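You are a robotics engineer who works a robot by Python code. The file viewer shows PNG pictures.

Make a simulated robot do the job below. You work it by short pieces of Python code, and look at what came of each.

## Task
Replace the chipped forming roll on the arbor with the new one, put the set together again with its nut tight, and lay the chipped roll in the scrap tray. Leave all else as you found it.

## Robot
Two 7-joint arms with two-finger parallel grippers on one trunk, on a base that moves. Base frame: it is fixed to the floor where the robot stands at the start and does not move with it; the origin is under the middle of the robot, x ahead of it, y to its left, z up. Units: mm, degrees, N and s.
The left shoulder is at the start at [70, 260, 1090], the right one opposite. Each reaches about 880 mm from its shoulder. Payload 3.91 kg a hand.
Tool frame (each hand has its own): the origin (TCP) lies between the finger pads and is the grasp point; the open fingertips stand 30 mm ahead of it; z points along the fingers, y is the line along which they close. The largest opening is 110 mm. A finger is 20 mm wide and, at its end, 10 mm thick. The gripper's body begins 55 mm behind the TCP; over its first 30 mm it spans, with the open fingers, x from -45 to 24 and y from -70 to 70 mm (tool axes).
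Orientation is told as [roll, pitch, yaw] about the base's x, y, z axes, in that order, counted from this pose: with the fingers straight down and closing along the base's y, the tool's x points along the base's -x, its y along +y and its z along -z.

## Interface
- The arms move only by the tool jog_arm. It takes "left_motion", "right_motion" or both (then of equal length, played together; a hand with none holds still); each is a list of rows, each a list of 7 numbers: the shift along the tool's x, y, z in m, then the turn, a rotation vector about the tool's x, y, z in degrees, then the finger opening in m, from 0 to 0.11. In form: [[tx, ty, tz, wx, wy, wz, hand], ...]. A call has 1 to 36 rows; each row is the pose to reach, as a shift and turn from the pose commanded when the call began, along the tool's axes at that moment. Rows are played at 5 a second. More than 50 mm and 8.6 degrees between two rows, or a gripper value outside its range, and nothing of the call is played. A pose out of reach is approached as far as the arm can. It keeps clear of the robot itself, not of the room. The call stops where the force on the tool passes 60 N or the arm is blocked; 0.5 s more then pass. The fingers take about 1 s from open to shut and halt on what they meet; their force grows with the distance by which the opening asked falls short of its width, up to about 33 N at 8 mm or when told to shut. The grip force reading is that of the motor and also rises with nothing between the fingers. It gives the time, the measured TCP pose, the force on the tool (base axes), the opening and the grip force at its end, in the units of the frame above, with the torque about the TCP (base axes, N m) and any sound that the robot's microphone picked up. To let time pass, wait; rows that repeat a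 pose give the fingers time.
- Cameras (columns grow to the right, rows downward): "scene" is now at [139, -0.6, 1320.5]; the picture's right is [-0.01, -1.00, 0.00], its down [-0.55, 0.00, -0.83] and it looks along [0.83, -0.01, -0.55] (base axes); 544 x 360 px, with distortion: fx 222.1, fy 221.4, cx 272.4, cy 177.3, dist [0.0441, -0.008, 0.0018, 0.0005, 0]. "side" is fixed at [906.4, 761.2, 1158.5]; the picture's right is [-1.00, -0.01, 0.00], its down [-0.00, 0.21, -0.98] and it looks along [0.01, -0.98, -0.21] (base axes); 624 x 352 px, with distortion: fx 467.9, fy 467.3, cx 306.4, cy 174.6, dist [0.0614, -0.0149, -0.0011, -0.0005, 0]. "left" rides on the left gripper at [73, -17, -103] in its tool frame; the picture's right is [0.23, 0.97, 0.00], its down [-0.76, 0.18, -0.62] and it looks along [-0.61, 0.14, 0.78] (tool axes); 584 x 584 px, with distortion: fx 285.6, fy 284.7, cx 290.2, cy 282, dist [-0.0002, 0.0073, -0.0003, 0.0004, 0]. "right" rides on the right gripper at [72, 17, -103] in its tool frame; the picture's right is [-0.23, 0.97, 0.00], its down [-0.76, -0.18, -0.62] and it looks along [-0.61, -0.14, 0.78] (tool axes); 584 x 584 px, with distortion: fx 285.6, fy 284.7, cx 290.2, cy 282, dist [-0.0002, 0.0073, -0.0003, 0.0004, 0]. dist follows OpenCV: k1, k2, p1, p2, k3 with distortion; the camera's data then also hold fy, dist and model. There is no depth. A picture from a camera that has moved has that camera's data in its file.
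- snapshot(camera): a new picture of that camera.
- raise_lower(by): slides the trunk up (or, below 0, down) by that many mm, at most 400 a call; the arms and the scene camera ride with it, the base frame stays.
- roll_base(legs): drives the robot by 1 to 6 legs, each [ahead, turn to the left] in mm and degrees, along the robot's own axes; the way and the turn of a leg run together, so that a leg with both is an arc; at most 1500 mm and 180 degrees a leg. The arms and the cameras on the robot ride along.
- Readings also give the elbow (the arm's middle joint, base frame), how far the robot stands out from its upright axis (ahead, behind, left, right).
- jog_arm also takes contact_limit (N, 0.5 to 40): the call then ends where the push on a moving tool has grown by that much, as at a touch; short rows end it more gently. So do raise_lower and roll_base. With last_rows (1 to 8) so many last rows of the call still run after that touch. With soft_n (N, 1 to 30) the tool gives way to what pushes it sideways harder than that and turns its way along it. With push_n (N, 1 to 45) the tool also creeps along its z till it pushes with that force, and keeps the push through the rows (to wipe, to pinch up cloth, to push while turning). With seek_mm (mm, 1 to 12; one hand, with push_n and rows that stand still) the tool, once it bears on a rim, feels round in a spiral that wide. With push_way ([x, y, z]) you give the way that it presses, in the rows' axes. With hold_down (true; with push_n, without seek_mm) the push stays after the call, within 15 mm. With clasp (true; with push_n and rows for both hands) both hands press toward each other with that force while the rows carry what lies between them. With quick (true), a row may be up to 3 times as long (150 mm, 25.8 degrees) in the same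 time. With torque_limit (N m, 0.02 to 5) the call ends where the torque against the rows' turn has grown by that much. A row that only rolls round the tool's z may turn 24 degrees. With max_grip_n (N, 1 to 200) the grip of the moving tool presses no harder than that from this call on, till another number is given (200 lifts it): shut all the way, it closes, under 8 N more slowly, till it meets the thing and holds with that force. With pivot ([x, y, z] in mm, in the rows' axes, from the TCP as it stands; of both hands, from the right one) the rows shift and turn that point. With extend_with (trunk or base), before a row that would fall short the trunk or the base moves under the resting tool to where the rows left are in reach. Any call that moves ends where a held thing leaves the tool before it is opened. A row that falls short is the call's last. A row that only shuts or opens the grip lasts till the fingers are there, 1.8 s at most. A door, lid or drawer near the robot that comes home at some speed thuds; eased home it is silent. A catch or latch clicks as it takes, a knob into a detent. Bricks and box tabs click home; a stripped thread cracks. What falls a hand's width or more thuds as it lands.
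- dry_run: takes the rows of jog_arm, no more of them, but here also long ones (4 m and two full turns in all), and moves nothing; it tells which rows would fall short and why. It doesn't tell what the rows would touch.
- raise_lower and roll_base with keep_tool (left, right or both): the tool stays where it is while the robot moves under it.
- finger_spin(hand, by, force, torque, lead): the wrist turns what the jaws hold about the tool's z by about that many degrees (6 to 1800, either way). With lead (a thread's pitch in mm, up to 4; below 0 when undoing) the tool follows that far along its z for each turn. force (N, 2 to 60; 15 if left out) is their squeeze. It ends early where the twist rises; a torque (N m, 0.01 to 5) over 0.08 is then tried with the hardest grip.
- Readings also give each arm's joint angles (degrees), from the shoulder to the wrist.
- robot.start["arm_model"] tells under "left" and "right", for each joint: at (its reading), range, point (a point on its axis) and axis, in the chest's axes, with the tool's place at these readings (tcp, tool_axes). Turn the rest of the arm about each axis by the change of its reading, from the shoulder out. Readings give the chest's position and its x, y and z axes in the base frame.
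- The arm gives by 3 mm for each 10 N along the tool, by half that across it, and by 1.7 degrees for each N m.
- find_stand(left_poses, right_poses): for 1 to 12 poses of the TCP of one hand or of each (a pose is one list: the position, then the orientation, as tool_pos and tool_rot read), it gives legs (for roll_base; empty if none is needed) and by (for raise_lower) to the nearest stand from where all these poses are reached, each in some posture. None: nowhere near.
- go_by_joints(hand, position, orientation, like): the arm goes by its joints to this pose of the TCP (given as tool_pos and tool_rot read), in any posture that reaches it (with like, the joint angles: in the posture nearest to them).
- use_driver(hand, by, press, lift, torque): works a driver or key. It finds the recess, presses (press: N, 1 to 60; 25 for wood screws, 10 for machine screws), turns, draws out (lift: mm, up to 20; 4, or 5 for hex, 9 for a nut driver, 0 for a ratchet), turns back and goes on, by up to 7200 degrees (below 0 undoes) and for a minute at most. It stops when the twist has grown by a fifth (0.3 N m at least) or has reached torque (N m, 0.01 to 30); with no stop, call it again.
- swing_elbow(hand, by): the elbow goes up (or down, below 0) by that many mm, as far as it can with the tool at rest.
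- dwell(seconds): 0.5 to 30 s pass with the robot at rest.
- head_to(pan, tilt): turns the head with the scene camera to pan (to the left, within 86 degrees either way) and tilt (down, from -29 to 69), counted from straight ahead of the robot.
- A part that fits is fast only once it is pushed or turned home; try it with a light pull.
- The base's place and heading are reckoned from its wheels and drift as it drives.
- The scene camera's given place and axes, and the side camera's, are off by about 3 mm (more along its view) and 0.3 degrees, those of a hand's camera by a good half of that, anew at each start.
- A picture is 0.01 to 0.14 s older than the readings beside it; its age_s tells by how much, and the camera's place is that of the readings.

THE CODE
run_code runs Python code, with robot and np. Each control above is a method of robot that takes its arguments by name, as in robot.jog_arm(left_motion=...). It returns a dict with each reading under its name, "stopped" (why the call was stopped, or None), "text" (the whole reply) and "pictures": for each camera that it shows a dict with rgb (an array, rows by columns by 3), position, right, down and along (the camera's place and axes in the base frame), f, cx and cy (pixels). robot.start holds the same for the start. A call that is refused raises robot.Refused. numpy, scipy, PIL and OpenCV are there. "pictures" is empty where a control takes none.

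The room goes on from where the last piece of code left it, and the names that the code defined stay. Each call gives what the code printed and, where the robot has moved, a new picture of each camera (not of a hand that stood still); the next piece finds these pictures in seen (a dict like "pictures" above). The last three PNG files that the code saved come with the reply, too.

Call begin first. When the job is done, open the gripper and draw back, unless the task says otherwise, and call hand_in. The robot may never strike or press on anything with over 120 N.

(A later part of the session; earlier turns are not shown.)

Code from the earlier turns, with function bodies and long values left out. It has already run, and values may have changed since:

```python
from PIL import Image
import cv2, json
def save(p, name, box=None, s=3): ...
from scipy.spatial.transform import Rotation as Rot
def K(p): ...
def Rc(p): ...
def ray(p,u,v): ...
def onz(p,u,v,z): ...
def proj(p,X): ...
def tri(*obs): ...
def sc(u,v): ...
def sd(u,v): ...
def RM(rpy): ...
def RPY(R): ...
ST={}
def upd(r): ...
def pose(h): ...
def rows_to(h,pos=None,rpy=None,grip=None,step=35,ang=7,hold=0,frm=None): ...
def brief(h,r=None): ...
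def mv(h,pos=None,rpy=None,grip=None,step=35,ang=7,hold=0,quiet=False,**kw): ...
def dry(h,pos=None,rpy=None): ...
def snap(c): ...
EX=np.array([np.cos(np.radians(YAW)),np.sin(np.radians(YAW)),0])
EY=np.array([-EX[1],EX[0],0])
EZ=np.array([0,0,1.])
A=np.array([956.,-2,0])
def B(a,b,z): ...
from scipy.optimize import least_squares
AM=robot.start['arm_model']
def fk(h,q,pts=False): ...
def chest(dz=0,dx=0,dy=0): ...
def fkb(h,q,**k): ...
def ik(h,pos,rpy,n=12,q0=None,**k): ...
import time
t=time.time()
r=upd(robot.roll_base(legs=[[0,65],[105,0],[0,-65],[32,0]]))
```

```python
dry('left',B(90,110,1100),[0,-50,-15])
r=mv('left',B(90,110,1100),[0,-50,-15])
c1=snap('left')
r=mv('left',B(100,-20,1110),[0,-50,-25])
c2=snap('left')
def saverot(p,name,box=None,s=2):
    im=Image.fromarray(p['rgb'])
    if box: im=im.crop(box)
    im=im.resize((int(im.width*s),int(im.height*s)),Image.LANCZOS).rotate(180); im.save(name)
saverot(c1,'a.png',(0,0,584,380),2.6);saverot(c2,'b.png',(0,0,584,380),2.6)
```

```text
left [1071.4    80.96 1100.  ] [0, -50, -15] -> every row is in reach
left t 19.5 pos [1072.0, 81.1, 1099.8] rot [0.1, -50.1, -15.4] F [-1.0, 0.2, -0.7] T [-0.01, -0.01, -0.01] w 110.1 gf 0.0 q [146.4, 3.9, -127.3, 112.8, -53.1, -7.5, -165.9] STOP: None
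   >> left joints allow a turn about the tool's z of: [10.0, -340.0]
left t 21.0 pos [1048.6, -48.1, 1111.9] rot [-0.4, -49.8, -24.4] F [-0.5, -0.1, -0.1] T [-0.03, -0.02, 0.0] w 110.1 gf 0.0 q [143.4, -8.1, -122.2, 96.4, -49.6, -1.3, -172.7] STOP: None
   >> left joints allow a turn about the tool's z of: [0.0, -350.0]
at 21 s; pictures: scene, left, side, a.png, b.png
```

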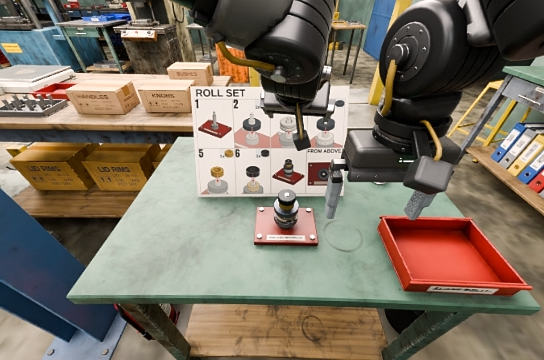

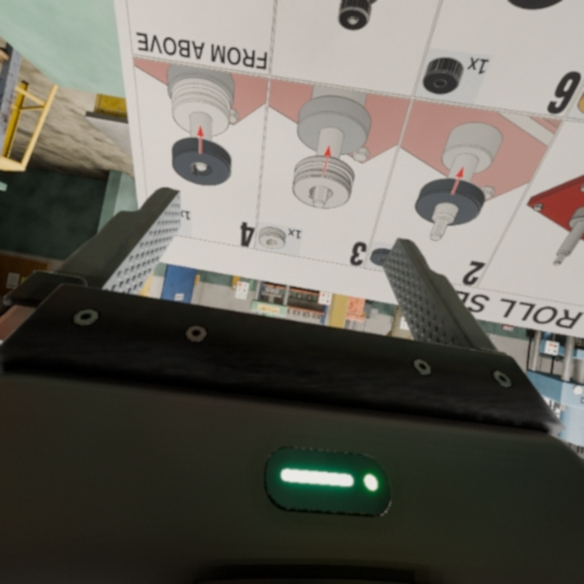

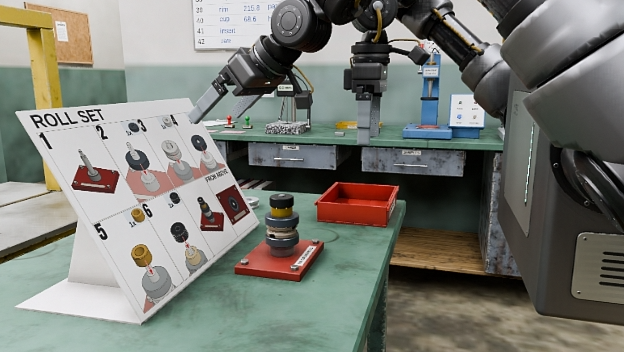

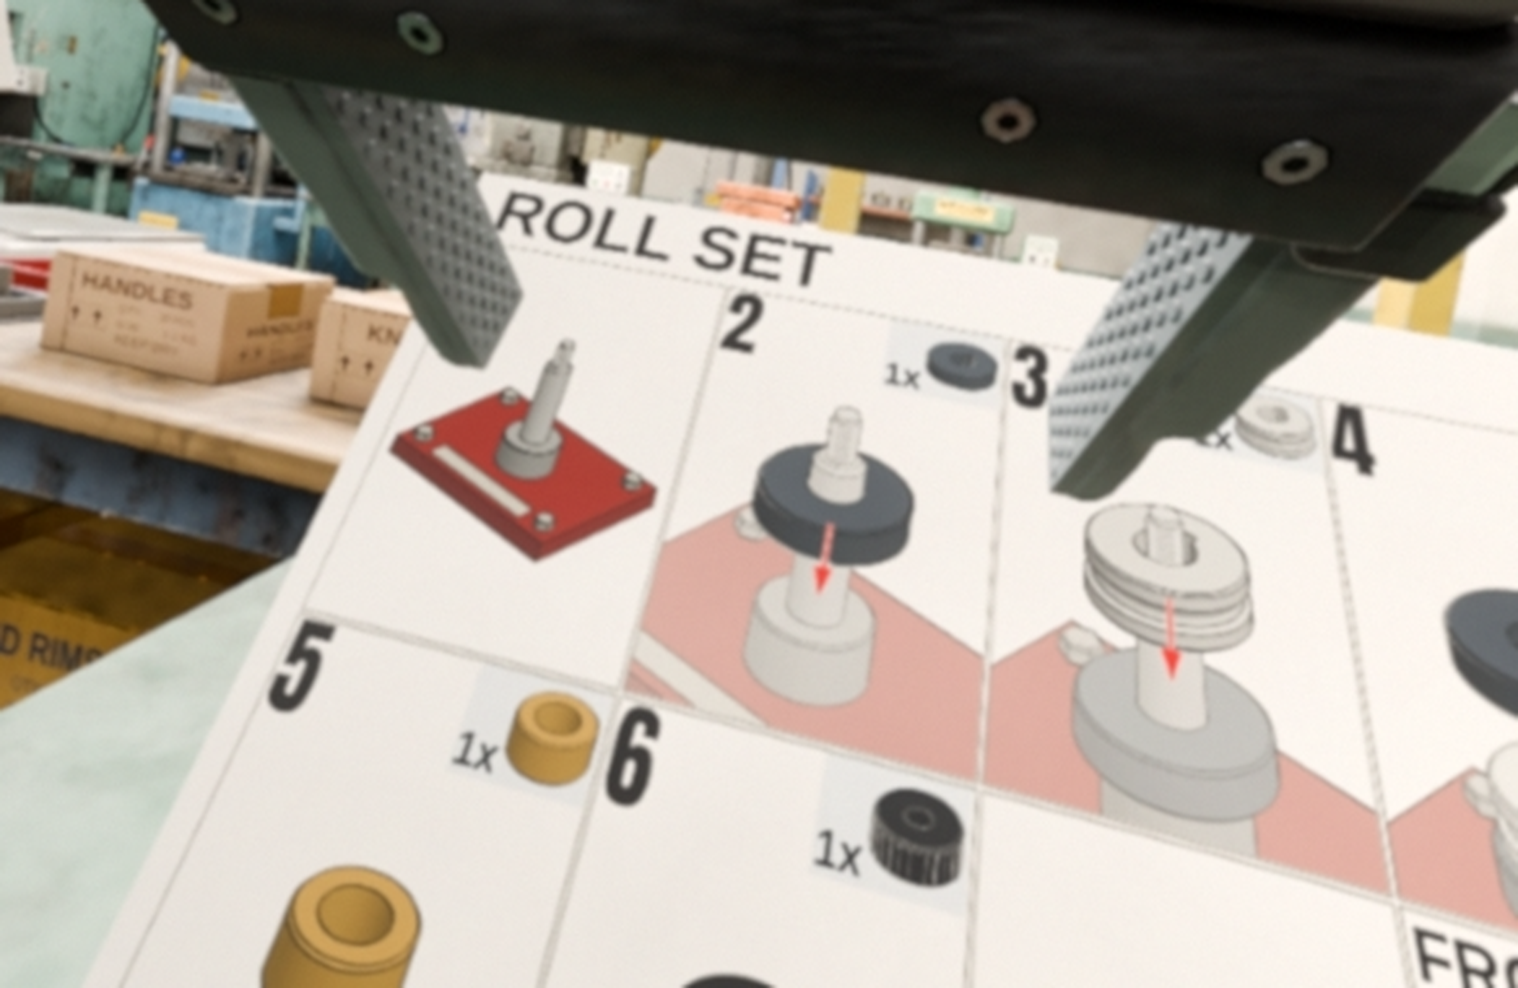

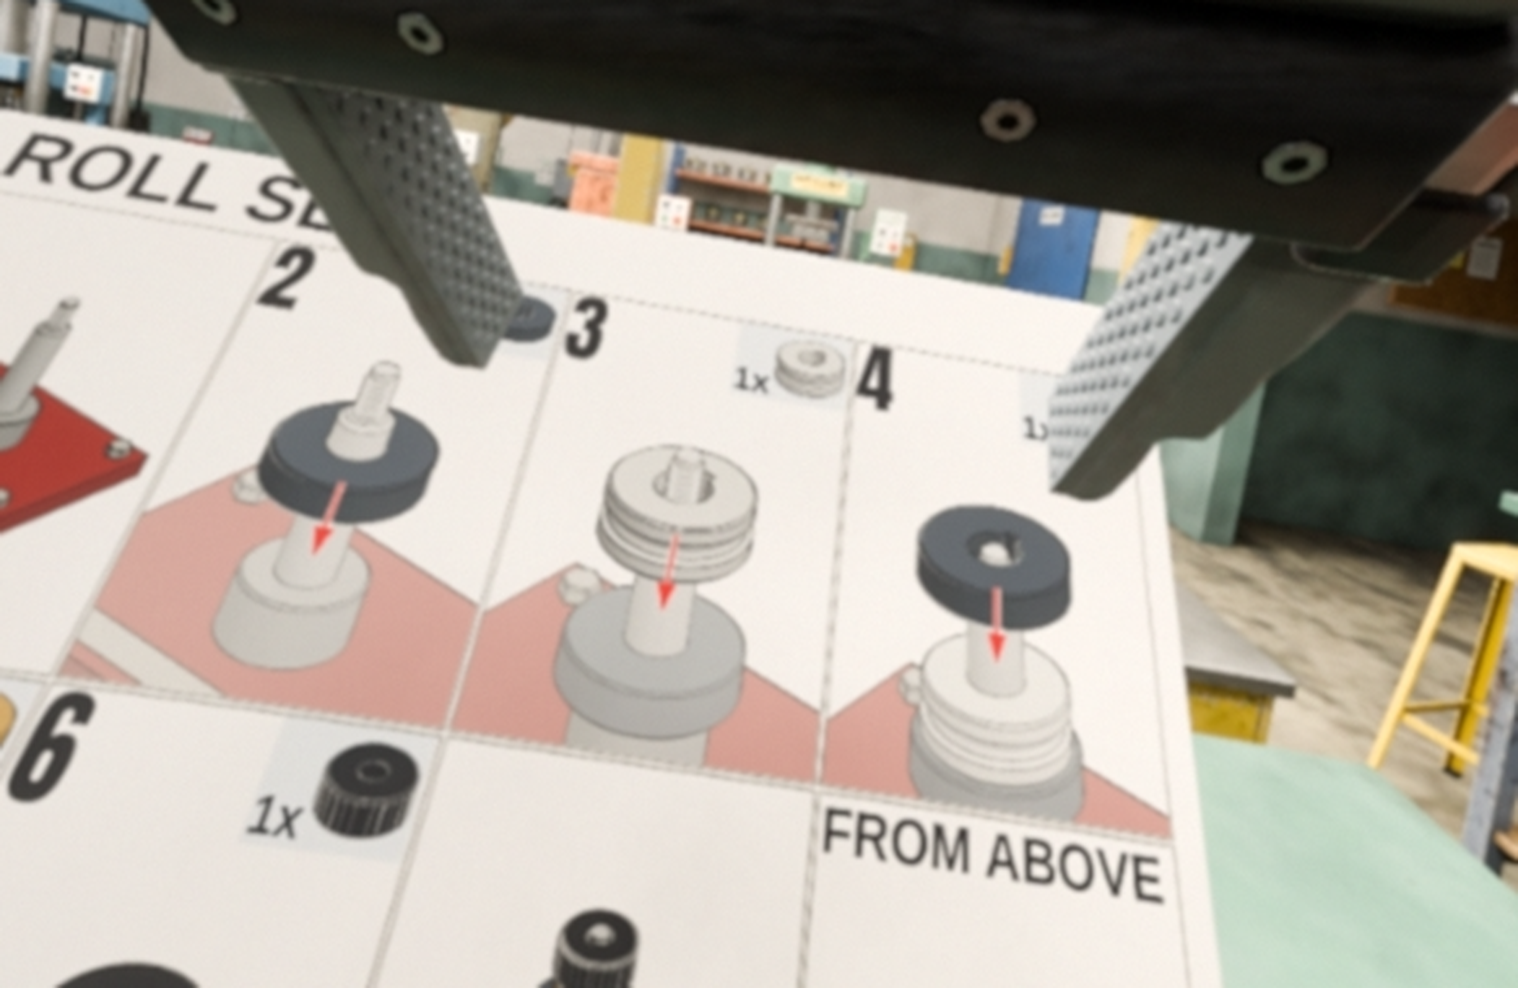

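```python
save(c2,'a.png',(150,70,500,250),4.5)
r=mv('left',B(75,-20,1045),[0,-32,-15])
c3=snap('left')
saverot(c3,'b.png',(0,0,584,380),2.6)
```

```text
left t 22.0 pos [1024.3, -39.6, 1043.2] rot [0.2, -31.9, -15.1] F [-0.1, 0.6, -0.1] T [0.03, -0.03, 0.02] w 110.1 gf 0.0 q [138.4, -12.5, -122.5, 90.7, -53.9, 15.6, -166.5] STOP: None
   >> left joints allow a turn about the tool's z of: [10.0, -350.0]
at 22 s; pictures: scene, left, side, a.png, b.png
```

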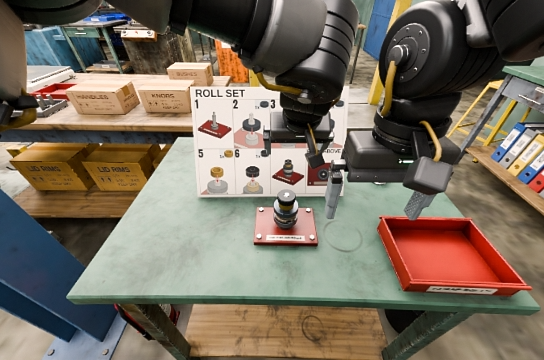

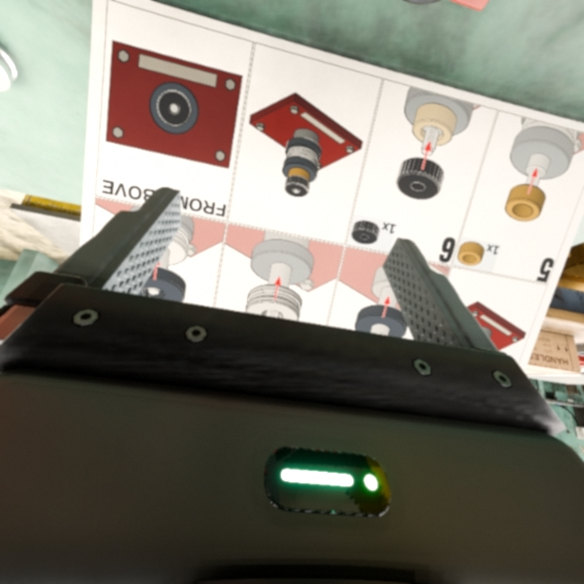

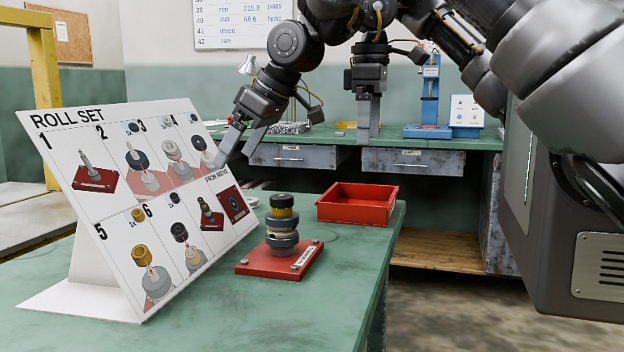

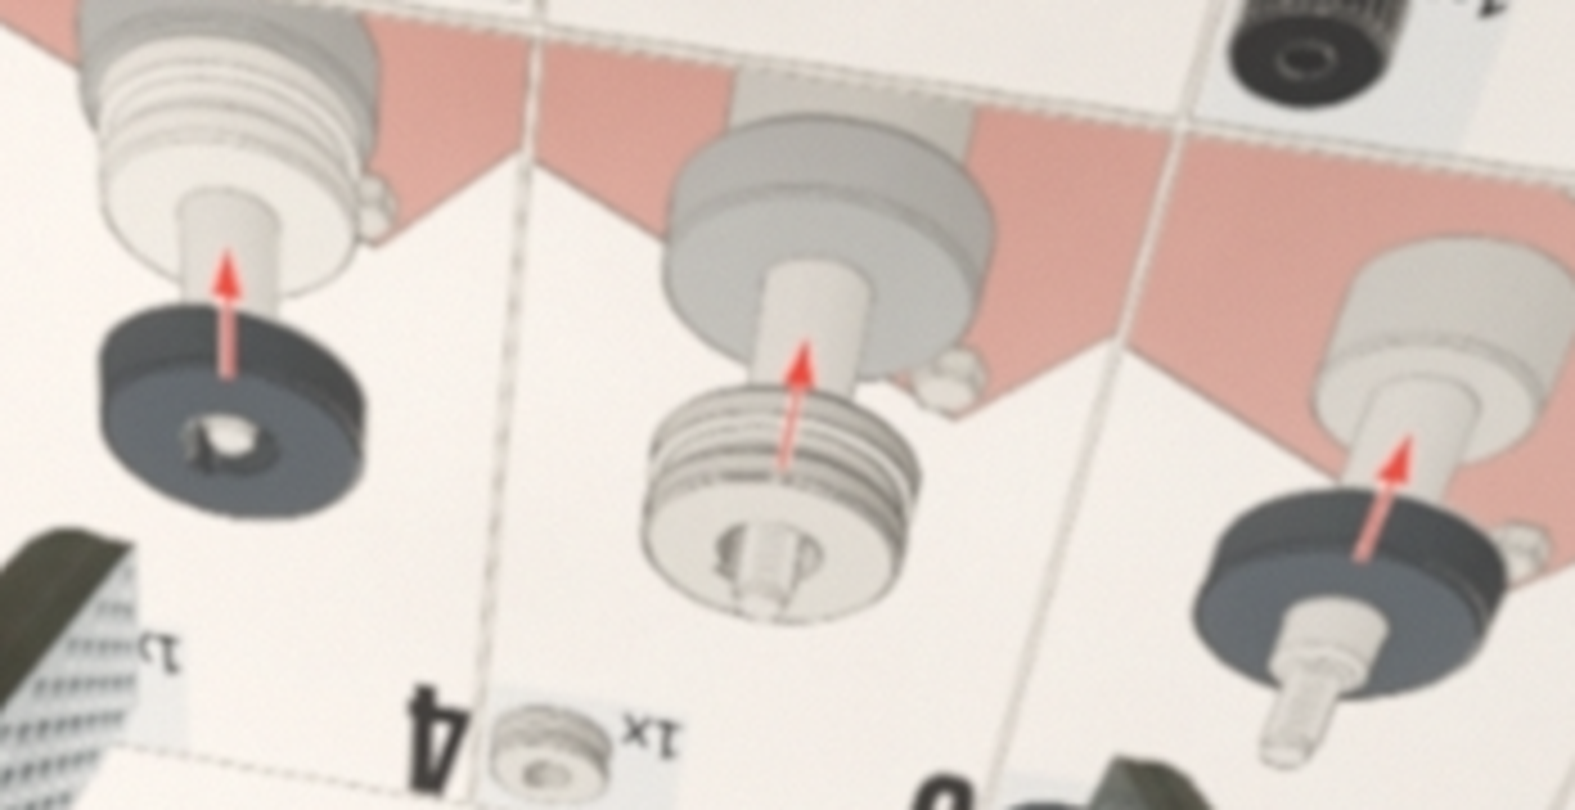

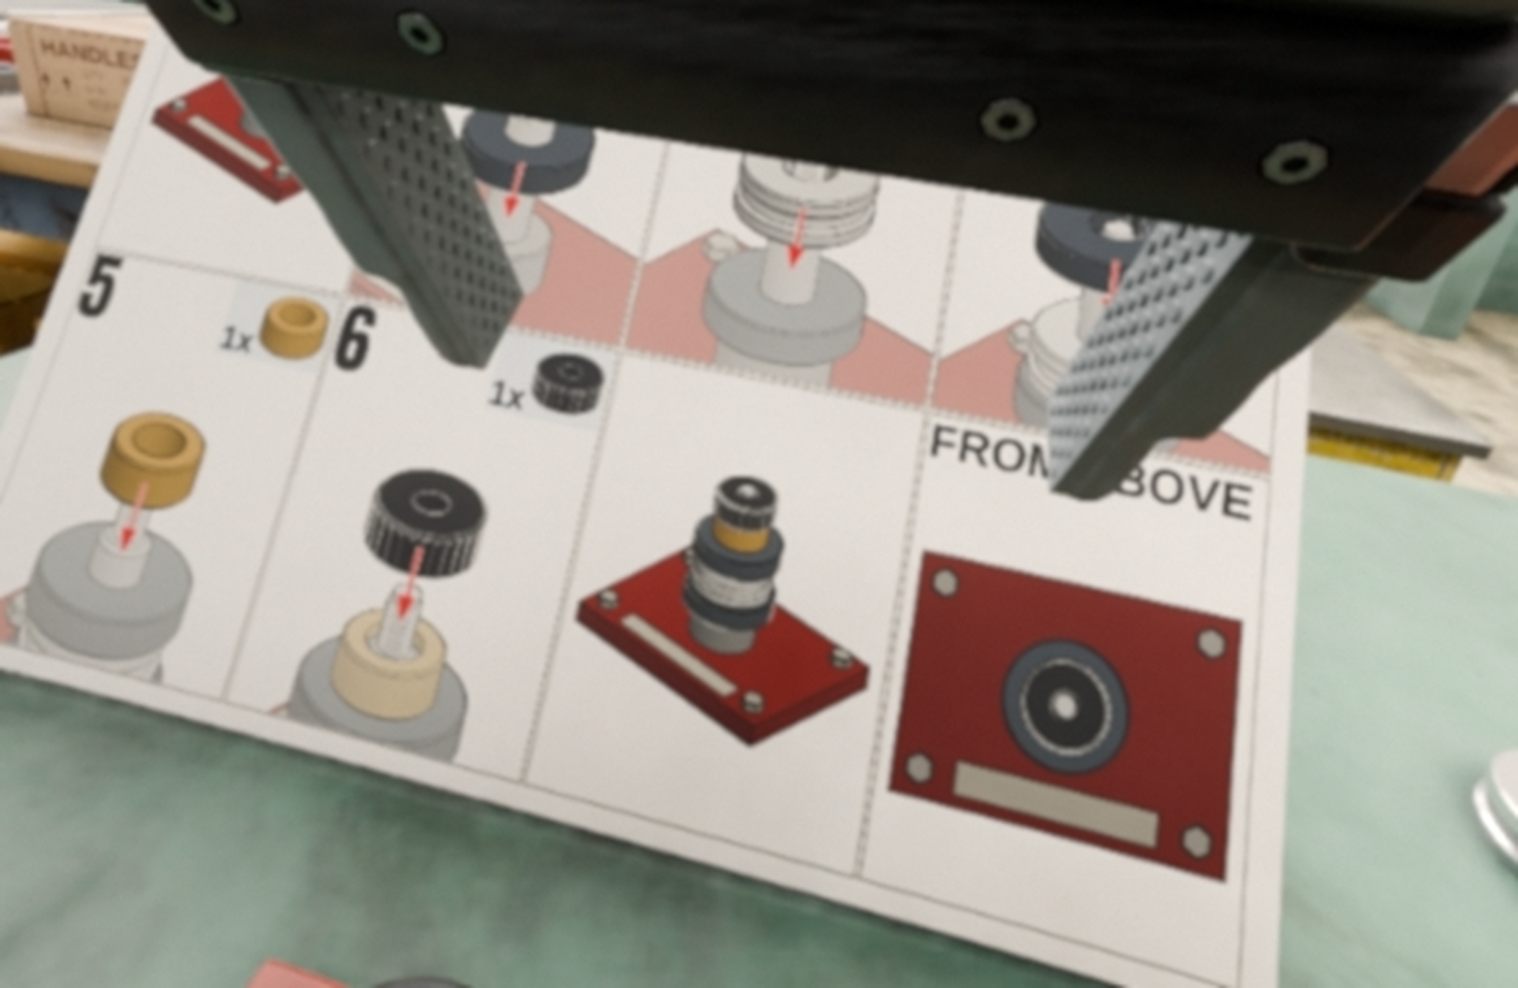

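```python
r=mv('left',B(-20,200,1080),[0,-45,-50])
def U(yaw): return np.array([np.cos(np.radians(yaw)),np.sin(np.radians(yaw)),0])
pv=A-U(-80)*110+[0,0,990]
print(pv,[ (np.round(q).tolist(),np.round(fkb('left',q)[2][3:5]).tolist()) for q in ik('left',pv,[0,-70,-80],n=4,q0=ST['left_joint angles'])])
dry('left',pv,[0,-70,-80])
```

```text
left t 23.6 pos [1004.3, 75.1, 1062.3] rot [-1.2, -38.4, -31.1] F [-0.1, -0.3, -0.5] T [-0.01, 0.01, 0.04] w 110.1 gf 0.0 q [158.8, -3.5, -146.5, 121.8, -15.8, -0.2, -172.5] STOP: None
   >> left hand out of reach, approached as far as the arm can: row 4 (row 4: joint 3, 7 at its end (1 is at the shoulder); short by 19.0 mm and 3.0 degrees)
   >> left joints allow a turn about the tool's z of: [0.0, -350.0]
[936.9  106.33 990.  ] [([84.0, 51.0, -83.0, 140.0, -25.0, -22.0, 98.0], [[947.0, 585.0, 1067.0], [923.0, 352.0, 1083.0]]), ([62.0, 45.0, -50.0, 140.0, -50.0, -21.0, 101.0], [[942.0, 559.0, 976.0], [921.0, 352.0, 1085.0]])]
left [936.9  106.33 990.  ] [0, -70, -80] -> left hand would fall short: row 1, 2, 3, 4, 5, 6, 7, 8, 9 (row 1: joint 3, 7 at its end (1 is at the shoulder); short by 10.0 mm and 6.0 degrees; another posture of the arm reaches the last pose; with extend_with the robot looks for a place from which the rows are in reach)
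at 24 s; pictures: scene, left, side
```

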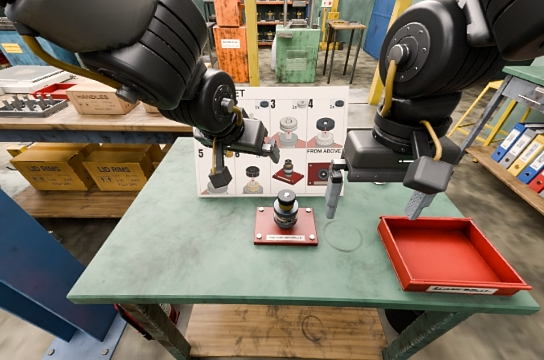

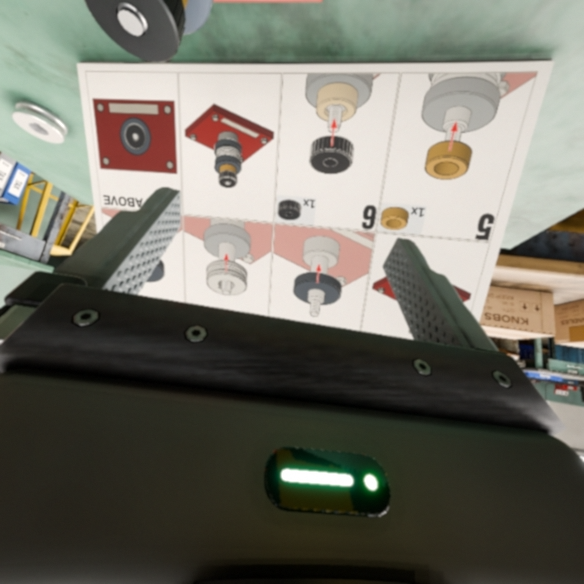

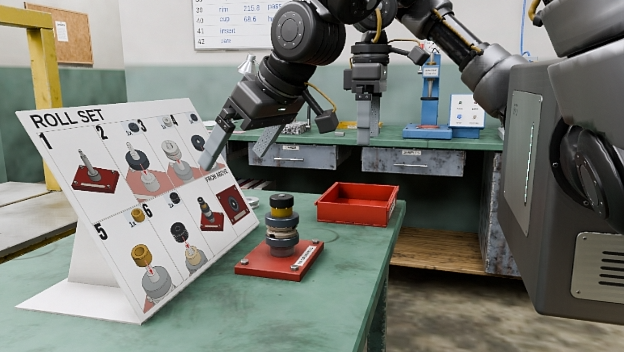

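```python
r=mv('left',[1000,120,1160],[0,-25,-15])
pv1=np.array([900,180,1130.])
s=ik('left',pv1,[0,-60,-75],n=3,q0=[84,51,-83,140,-25,-22,98]); print([np.round(q) for q in s])
def jpath(h,q1):
    q0=np.array(ST[h+'_joint angles'])
    for t in np.linspace(0,1,9):
        p,R,o=fkb(h,q0+(q1-q0)*t); cam=p+R@np.array([85,0,-103])
        f=lambda X:np.round([(X-A)@EX,(X-A)@EY,X[2]])
        print(round(t,2),'tcp',f(p),'cam',f(cam),'wrist',f(o[5]),'elbow',f(o[3]))
jpath('left',s[0])
```

```text
left t 24.9 pos [999.1, 120.4, 1159.1] rot [-0.1, -25.0, -15.2] F [-0.2, 0.7, 0.0] T [-0.01, -0.01, 0.0] w 110.1 gf 0.0 q [161.0, 6.5, -132.5, 107.1, -42.9, 34.2, -172.6] STOP: None
   >> left joints allow a turn about the tool's z of: [0.0, -350.0]
[]
Traceback (most recent call last):
  File "code12", line 11, in <module>
    jpath('left',s[0])
                 ~^^^
IndexError: list index out of range
at 25 s; pictures: scene, left, side
```

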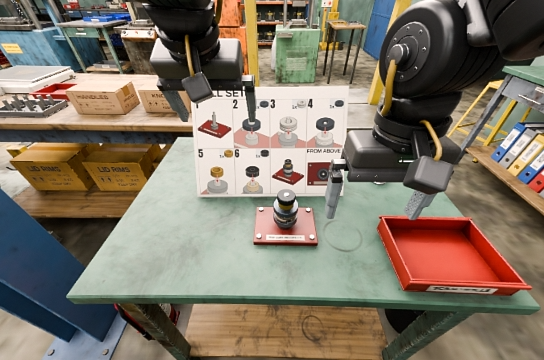

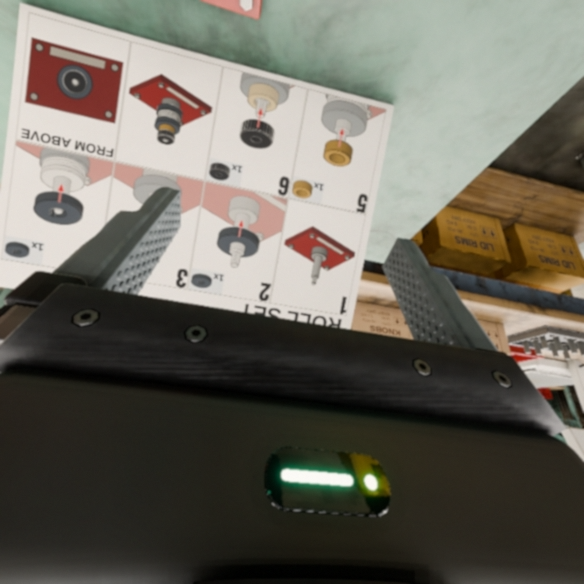

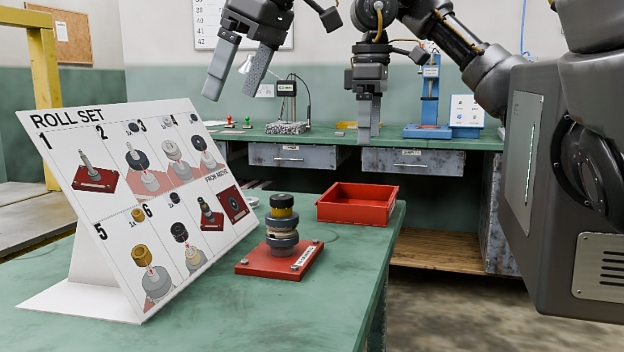

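```python
def jpath(h,q1):
    q0=np.array(ST[h+'_joint angles'])
    for t in np.linspace(0,1,9):
        p,R,o=fkb(h,q0+(q1-q0)*t); cam=p+R@np.array([85,0,-103])
        f=lambda X:np.round([(X-A)@EX,(X-A)@EY,X[2]])
        print(round(t,2),'tcp',f(p),'cam',f(cam),'wrist',f(o[5]),'elbow',f(o[3]))
pv1=B(0,150,1120)
s=ik('left',pv1,[0,-60,-95],n=3,q0=[84,51,-83,130,-25,-22,98]); print([np.round(q) for q in s])
jpath('left',s[0])
```

```text
[array([103.,  51., -74., 117., -46.,  23., 100.])]
0.0 tcp [  11.  128. 1161.] cam [-110.  129. 1218.] wrist [ -70.  129. 1333.] elbow [-278.  309. 1442.]
0.12 tcp [   2.  105. 1135.] cam [-102.   76. 1213.] wrist [ -61.  133. 1312.] elbow [-239.  343. 1419.]
0.25 tcp [  -8.   87. 1119.] cam [ -73.   44. 1227.] wrist [ -54.  143. 1295.] elbow [-205.  377. 1391.]
0.38 tcp [ -16.   77. 1112.] cam [ -27.   45. 1241.] wrist [ -47.  158. 1281.] elbow [-179.  411. 1356.]
0.5 tcp [ -20.   75. 1111.] cam [  22.   80. 1238.] wrist [ -40.  179. 1269.] elbow [-159.  444. 1318.]
0.62 tcp [ -19.   82. 1114.] cam [  54.  136. 1211.] wrist [ -34.  206. 1257.] elbow [-149.  476. 1277.]
0.75 tcp [ -15.   97. 1117.] cam [  56.  198. 1167.] wrist [ -30.  238. 1244.] elbow [-147.  507. 1236.]
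0.88 tcp [  -8.  120. 1120.] cam [  26.  249. 1123.] wrist [ -27.  274. 1230.] elbow [-153.  536. 1196.]
1.0 tcp [  -0.  150. 1120.] cam [ -23.  280. 1098.] wrist [ -29.  312. 1215.] elbow [-168.  564. 1159.]
at 25 s; pictures: none, as the robot has not moved
```

```python
r=upd(robot.go_by_joints(hand='left',position=list(pv1),orientation=[0,-60,-95],like=list(s[0]))); brief('left',r)
pv=A-U(-95)*75+[0,0,1005]
dry('left',pv,[0,-62,-95])
```

```text
left t 30.4 pos [996.3, 143.2, 1119.3] rot [-0.2, -59.9, -95.2] F [0.0, 0.6, 0.3] T [-0.01, -0.02, 0.0] w 110.1 gf 0.1 q [104.1, 50.9, -74.8, 116.7, -44.9, 23.7, 99.7] STOP: None
left [ 962.54   72.71 1005.  ] [0, -62, -95] -> every row is in reach
at 30 s; pictures: scene, left, side
```

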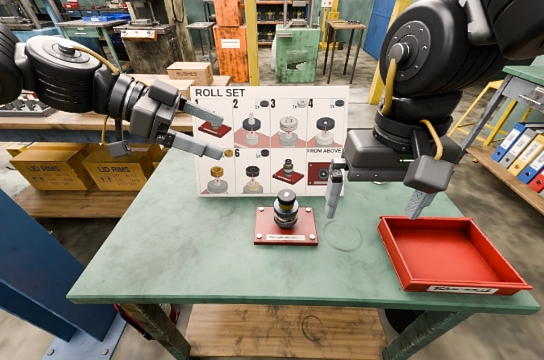

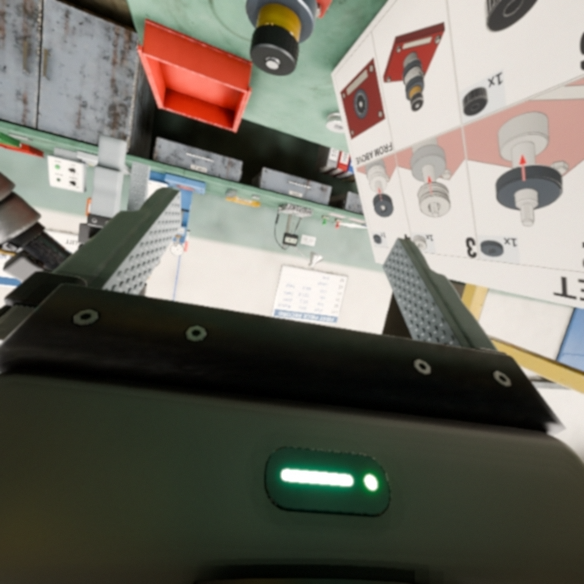

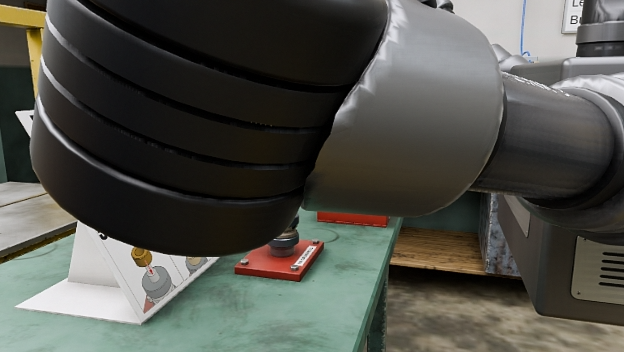

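```python
r=mv('left',A-U(-95)*110+[0,0,965],[0,-58,-95],step=25)
r=mv('left',A-U(-95)*70+[0,0,955],[0,-58,-95],step=20)
v1=snap('left'); print(v1['position'])
saverot(v1,'a.png',(140,20,440,300),4.5)
```

```text
left t 32.2 pos [964.2, 107.1, 966.0] rot [-0.3, -58.0, -94.6] F [-0.9, 0.3, -0.8] T [-0.02, -0.03, 0.0] w 110.1 gf 0.0 q [87.3, 47.7, -81.5, 125.6, -38.3, 3.2, 90.9] STOP: None
   >> left joints allow a turn about the tool's z of: [260.0, -80.0]
left t 33.2 pos [963.0, 67.8, 954.5] rot [0.6, -58.0, -95.4] F [-0.3, -0.2, 0.0] T [-0.02, -0.01, -0.05] w 110.1 gf 0.1 q [85.8, 41.2, -82.0, 122.8, -38.1, -1.3, 90.7] STOP: None
   >> left joints allow a turn about the tool's z of: [260.0, -80.0]
[956.4 194.4 946.6]
at 33 s; pictures: scene, left, side, a.png
```

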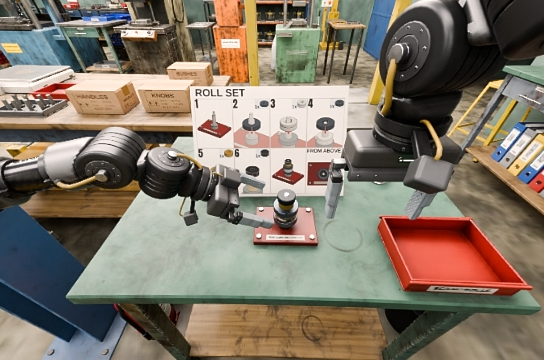

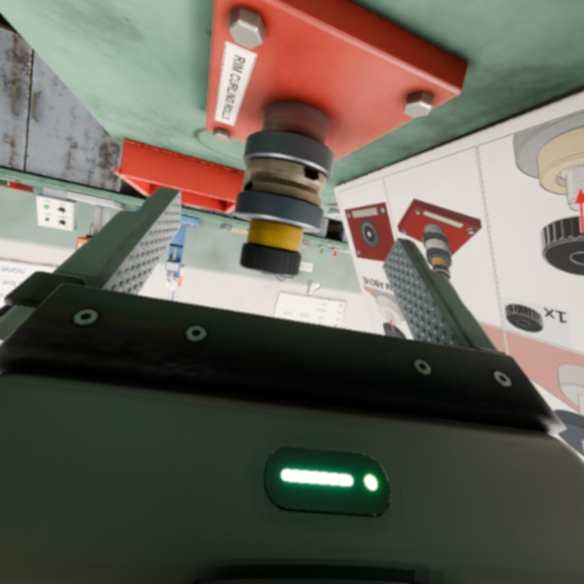

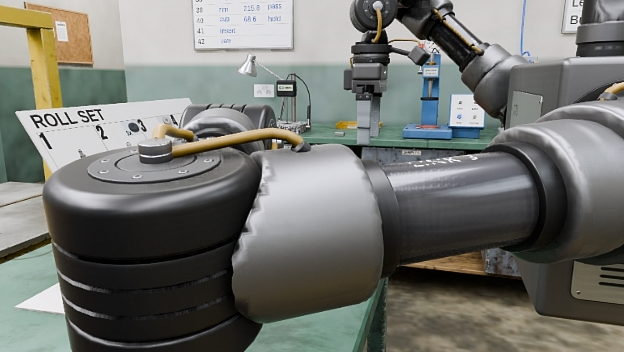

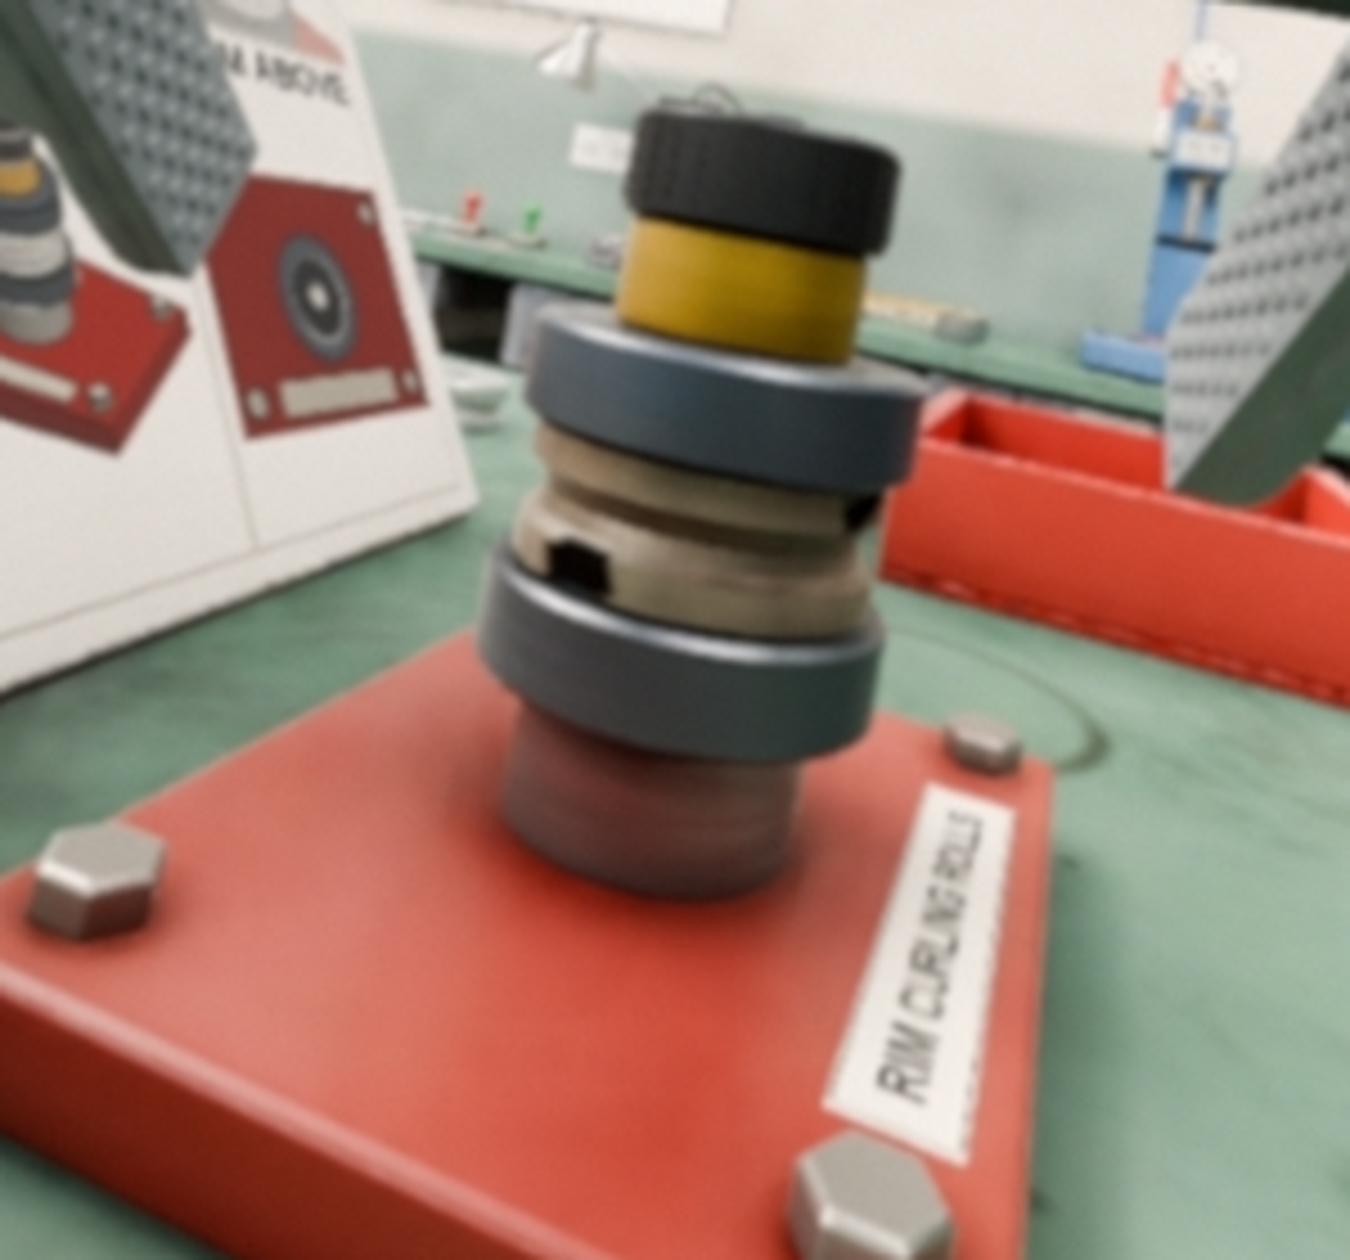

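```python
from PIL import ImageDraw
def warp(p,O,ex,ey,xr,yr,s):
    xs=np.arange(xr[0],xr[1],1/s);ys=np.arange(yr[1],yr[0],-1/s)
    X,Y=np.meshgrid(xs,ys);Pw=O+X[...,None]*ex+Y[...,None]*ey
    C=(Pw-p['position'])@Rc(p).T; x=C[...,0]/C[...,2];y=C[...,1]/C[...,2]
    k1,k2,p1,p2,k3=p['dist'];r2=x*x+y*y;f=1+k1*r2+k2*r2*r2
    xd=x*f+2*p1*x*y+p2*(r2+2*x*x);yd=y*f+p1*(r2+2*y*y)+2*p2*x*y
    return cv2.remap(p['rgb'],(xd*p['f']+p['cx']).astype('f4'),(yd*p['fy']+p['cy']).astype('f4'),cv2.INTER_CUBIC)
def grid(img,xr,yr,s,st=10,gam=1.0):
    im=Image.fromarray((255*(img/255.)**gam).astype('u1'));d=ImageDraw.Draw(im,'RGBA')
    for x in np.arange(np.ceil(xr[0]/st)*st,xr[1],st):
        u=(x-xr[0])*s;d.line([(u,0),(u,im.height)],fill=(0,255,255,150 if x==0 else 60));d.text((u+2,2),'%g'%x,fill=(0,0,255,255),font_size=14)
    for y in np.arange(np.ceil(yr[0]/st)*st,yr[1],st):
        v=(yr[1]-y)*s;d.line([(0,v),(im.width,v)],fill=(0,255,255,150 if y==0 else 60));d.text((2,v-15),'%g'%y,fill=(0,0,255,255),font_size=14)
    return im
def level(p,c=None,xr=(-50,50),yr=(845,985),s=8,name=None,gam=0.8):
    c=np.array(A if c is None else c,float).copy();c[2]=0
    d=c-p['position'];d[2]=0;D=np.linalg.norm(d);d/=D;ex=np.array([d[1],-d[0],0])
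    im=grid(warp(p,c,ex,EZ,xr,yr,s),xr,yr,s,gam=gam)
    print('level: cam z %.1f dist %.1f right'%(p['position'][2],D),ex)
    if name: im.save(name)
    return im
def top(p,z,c=None,h=40,s=10,name=None,gam=0.8):
    c=np.array(A if c is None else c,float).copy();c[2]=z
    im=grid(warp(p,c,np.array([1.,0,0]),np.array([0,1.,0]),(-h,h),(-h,h),s),(-h,h),(-h,h),s,gam=gam)
    if name: im.save(name)
    return im
def side_by(ims,name):
    W=sum(i.width for i in ims);H=max(i.height for i in ims);o=Image.new('RGB',(W,H));x=0
    for i in ims:o.paste(i,(x,0));x+=i.width
    o.save(name)
level(v1,name='a.png')
```

```text
level: cam z 946.6 dist 196.4 right [-1.  0.  0.]
at 33 s; pictures: a.png
```

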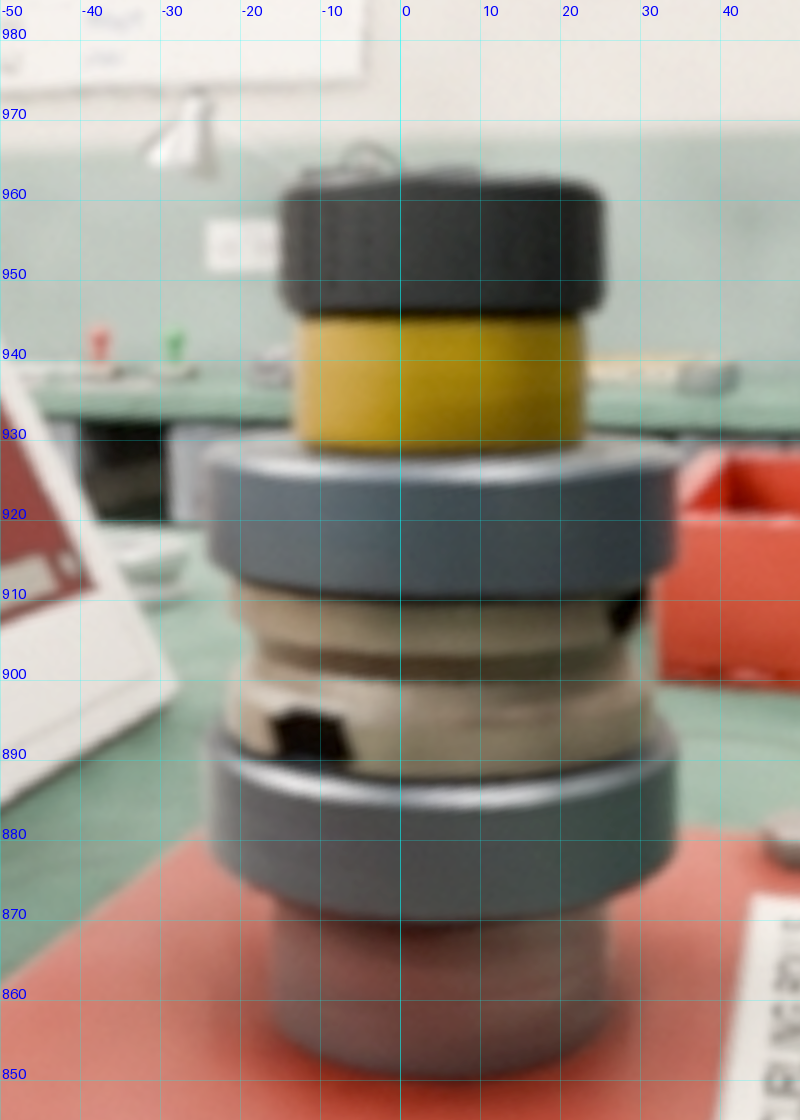

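```python
A=np.array([950.7,-2,0])
r=mv('left',A-U(-95)*135+[0,0,960],[0,-60,-95],step=25)
for yaw in(75,165,120):
  for nm,pp in(('arbor',B(0,0,975)),('arborlow',B(0,0,920)),('new',[1050,-339,880]),('tray',B(-70,-310,900)),('park',B(-60,-150,880))):
    s=ik('right',pp,[0,0,yaw],n=1,q0=[125,0,-115,95,-60,40,100-(yaw-75)])
    print(yaw,nm,[ np.round(q).tolist() for q in s])
brief('right')
```

```text
left t 34.3 pos [960.6, 131.7, 961.3] rot [0.2, -60.2, -94.9] F [-0.4, 0.0, 0.7] T [-0.01, -0.01, -0.02] w 110.1 gf 0.1 q [85.6, 52.8, -82.4, 127.8, -34.8, 4.5, 87.9] STOP: None
   >> left joints allow a turn about the tool's z of: [260.0, -80.0]
75 arbor [[127.0, 3.0, -115.0, 99.0, -61.0, 33.0, 97.0]]
75 arborlow [[120.0, 2.0, -115.0, 101.0, -61.0, 25.0, 98.0]]
75 new [[108.0, 19.0, -133.0, 55.0, -69.0, 35.0, 36.0]]
75 tray [[127.0, 50.0, -126.0, 129.0, -71.0, 14.0, 74.0]]
75 park [[118.0, 25.0, -118.0, 127.0, -63.0, 12.0, 99.0]]
165 arbor [[127.0, 2.0, -115.0, 99.0, -61.0, 33.0, 7.0]]
165 arborlow [[120.0, 2.0, -116.0, 101.0, -61.0, 26.0, 8.0]]
165 new [[108.0, 19.0, -133.0, 55.0, -69.0, 35.0, -54.0]]
165 tray [[127.0, 50.0, -126.0, 129.0, -71.0, 14.0, -16.0]]
165 park [[118.0, 25.0, -118.0, 127.0, -63.0, 12.0, 9.0]]
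120 arbor [[127.0, 2.0, -115.0, 99.0, -61.0, 33.0, 52.0]]
120 arborlow [[120.0, 2.0, -116.0, 101.0, -61.0, 26.0, 53.0]]
120 new [[108.0, 19.0, -133.0, 55.0, -69.0, 35.0, -9.0]]
120 tray [[127.0, 50.0, -126.0, 129.0, -71.0, 14.0, 29.0]]
120 park [[118.0, 25.0, -118.0, 127.0, -63.0, 12.0, 54.0]]
right t 34.3 pos [798.6, -79.3, 1077.6] rot [0.1, -0.2, -14.8] F [-0.3, 0.0, -0.4] T [0.0, -0.01, 0.0] w 110.0 gf 0.0 q [133.3, 25.5, -88.1, 128.2, -79.4, 43.1, -162.4] STOP: None
   >> left joints allow a turn about the tool's z of: [260.0, -80.0]
at 34 s; pictures: scene, left, side
```

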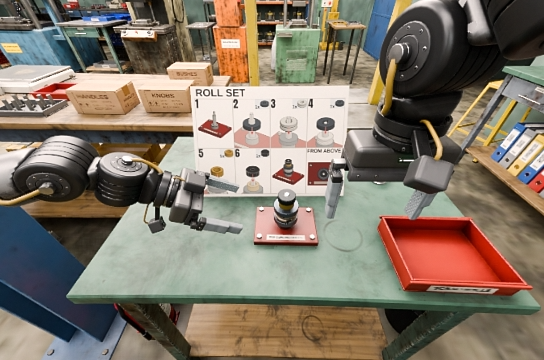

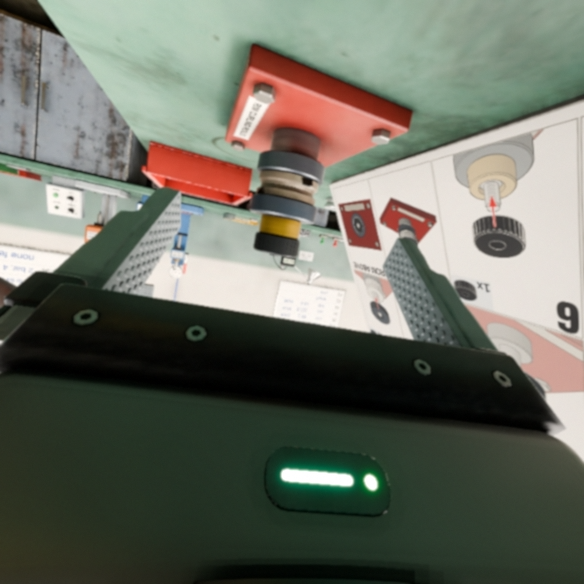

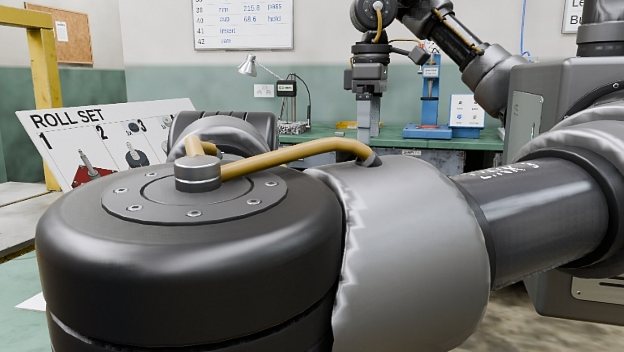

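```python
r=mv('right',B(-70,-70,1075),[0,0,-100])
r=mv('right',B(0,0,1060),[0,0,-180])
w1=snap('right')
top(w1,962,name='a.png')
```

```text
right t 37.3 pos [865.5, -52.0, 1075.6] rot [-0.1, -0.2, -100.3] F [0.2, -0.4, 0.5] T [0.01, 0.01, 0.04] w 110.0 gf 0.1 q [137.6, 16.1, -103.9, 113.6, -70.7, 41.9, -85.6] STOP: None
   >> right joints allow a turn about the tool's z of: [260.0, -90.0]
right t 40.2 pos [950.3, -1.4, 1059.7] rot [-0.2, 0.0, -179.7] F [0.1, -0.3, -0.4] T [0.0, 0.01, 0.0] w 110.0 gf 0.1 q [134.0, 2.4, -111.4, 92.4, -68.6, 43.1, -15.4] STOP: None
   >> right joints allow a turn about the tool's z of: [190.0, -180.0]
at 40 s; pictures: scene, right, side, a.png
```

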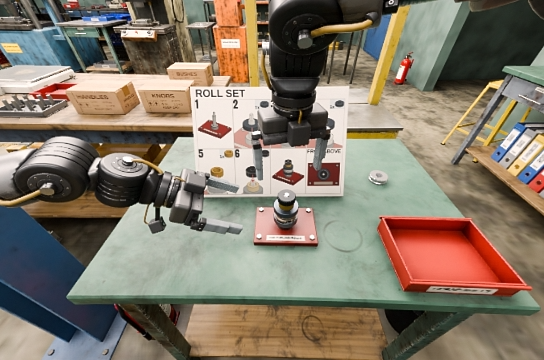

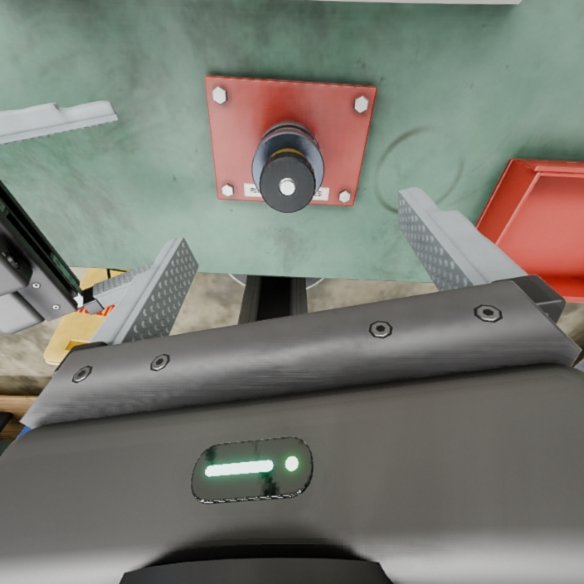

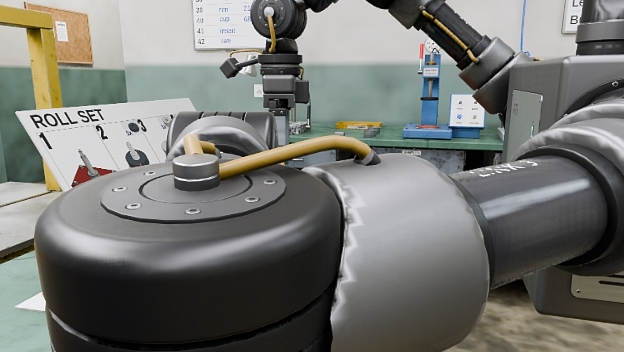

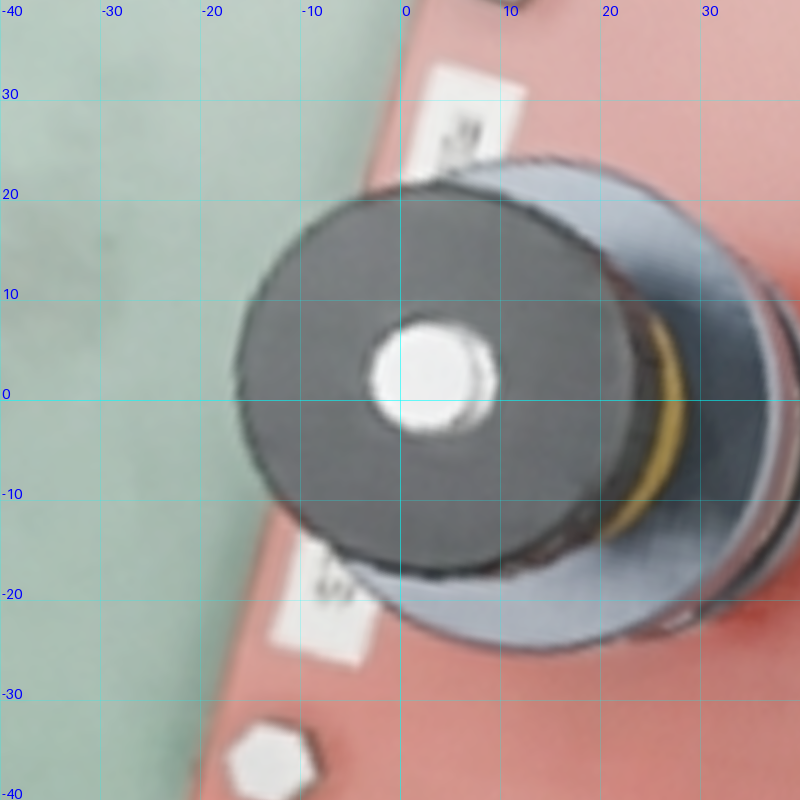

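```python
A=np.array([953.5,0,0])
W=[];WP=[]
for yaw in(-90,-180,-270):
    r=mv('right',B(0,0,1012),[0,0,yaw],hold=2)
    W.append(snap('right'));WP.append(pose('right'))
side_by([top(w,961,h=26,s=10) for w in W],'a.png')
```

```text
right t 43.4 pos [954.4, -0.5, 1011.9] rot [0.2, 0.0, -90.2] F [0.1, 0.0, 0.3] T [-0.02, -0.02, 0.01] w 110.0 gf 0.2 q [136.4, -0.4, -123.9, 98.0, -49.5, 41.3, -95.3] STOP: None
   >> right joints allow a turn about the tool's z of: [270.0, -90.0]
right t 46.5 pos [953.1, 1.6, 1011.4] rot [-0.1, -0.1, 179.9] F [0.4, 0.1, -0.8] T [0.03, 0.02, 0.04] w 110.0 gf 0.1 q [129.0, 2.6, -111.7, 95.6, -66.2, 37.0, -11.4] STOP: None
   >> right joints allow a turn about the tool's z of: [180.0, -180.0]
right t 49.7 pos [954.1, -2.1, 1011.3] rot [0.1, 0.0, 89.9] F [-0.2, 1.2, 0.1] T [0.01, -0.04, -0.02] w 110.0 gf 0.2 q [128.1, 3.0, -110.3, 95.2, -68.3, 36.4, 77.5] STOP: None
   >> right joints allow a turn about the tool's z of: [100.0, -270.0]
at 50 s; pictures: scene, right, side, a.png
```

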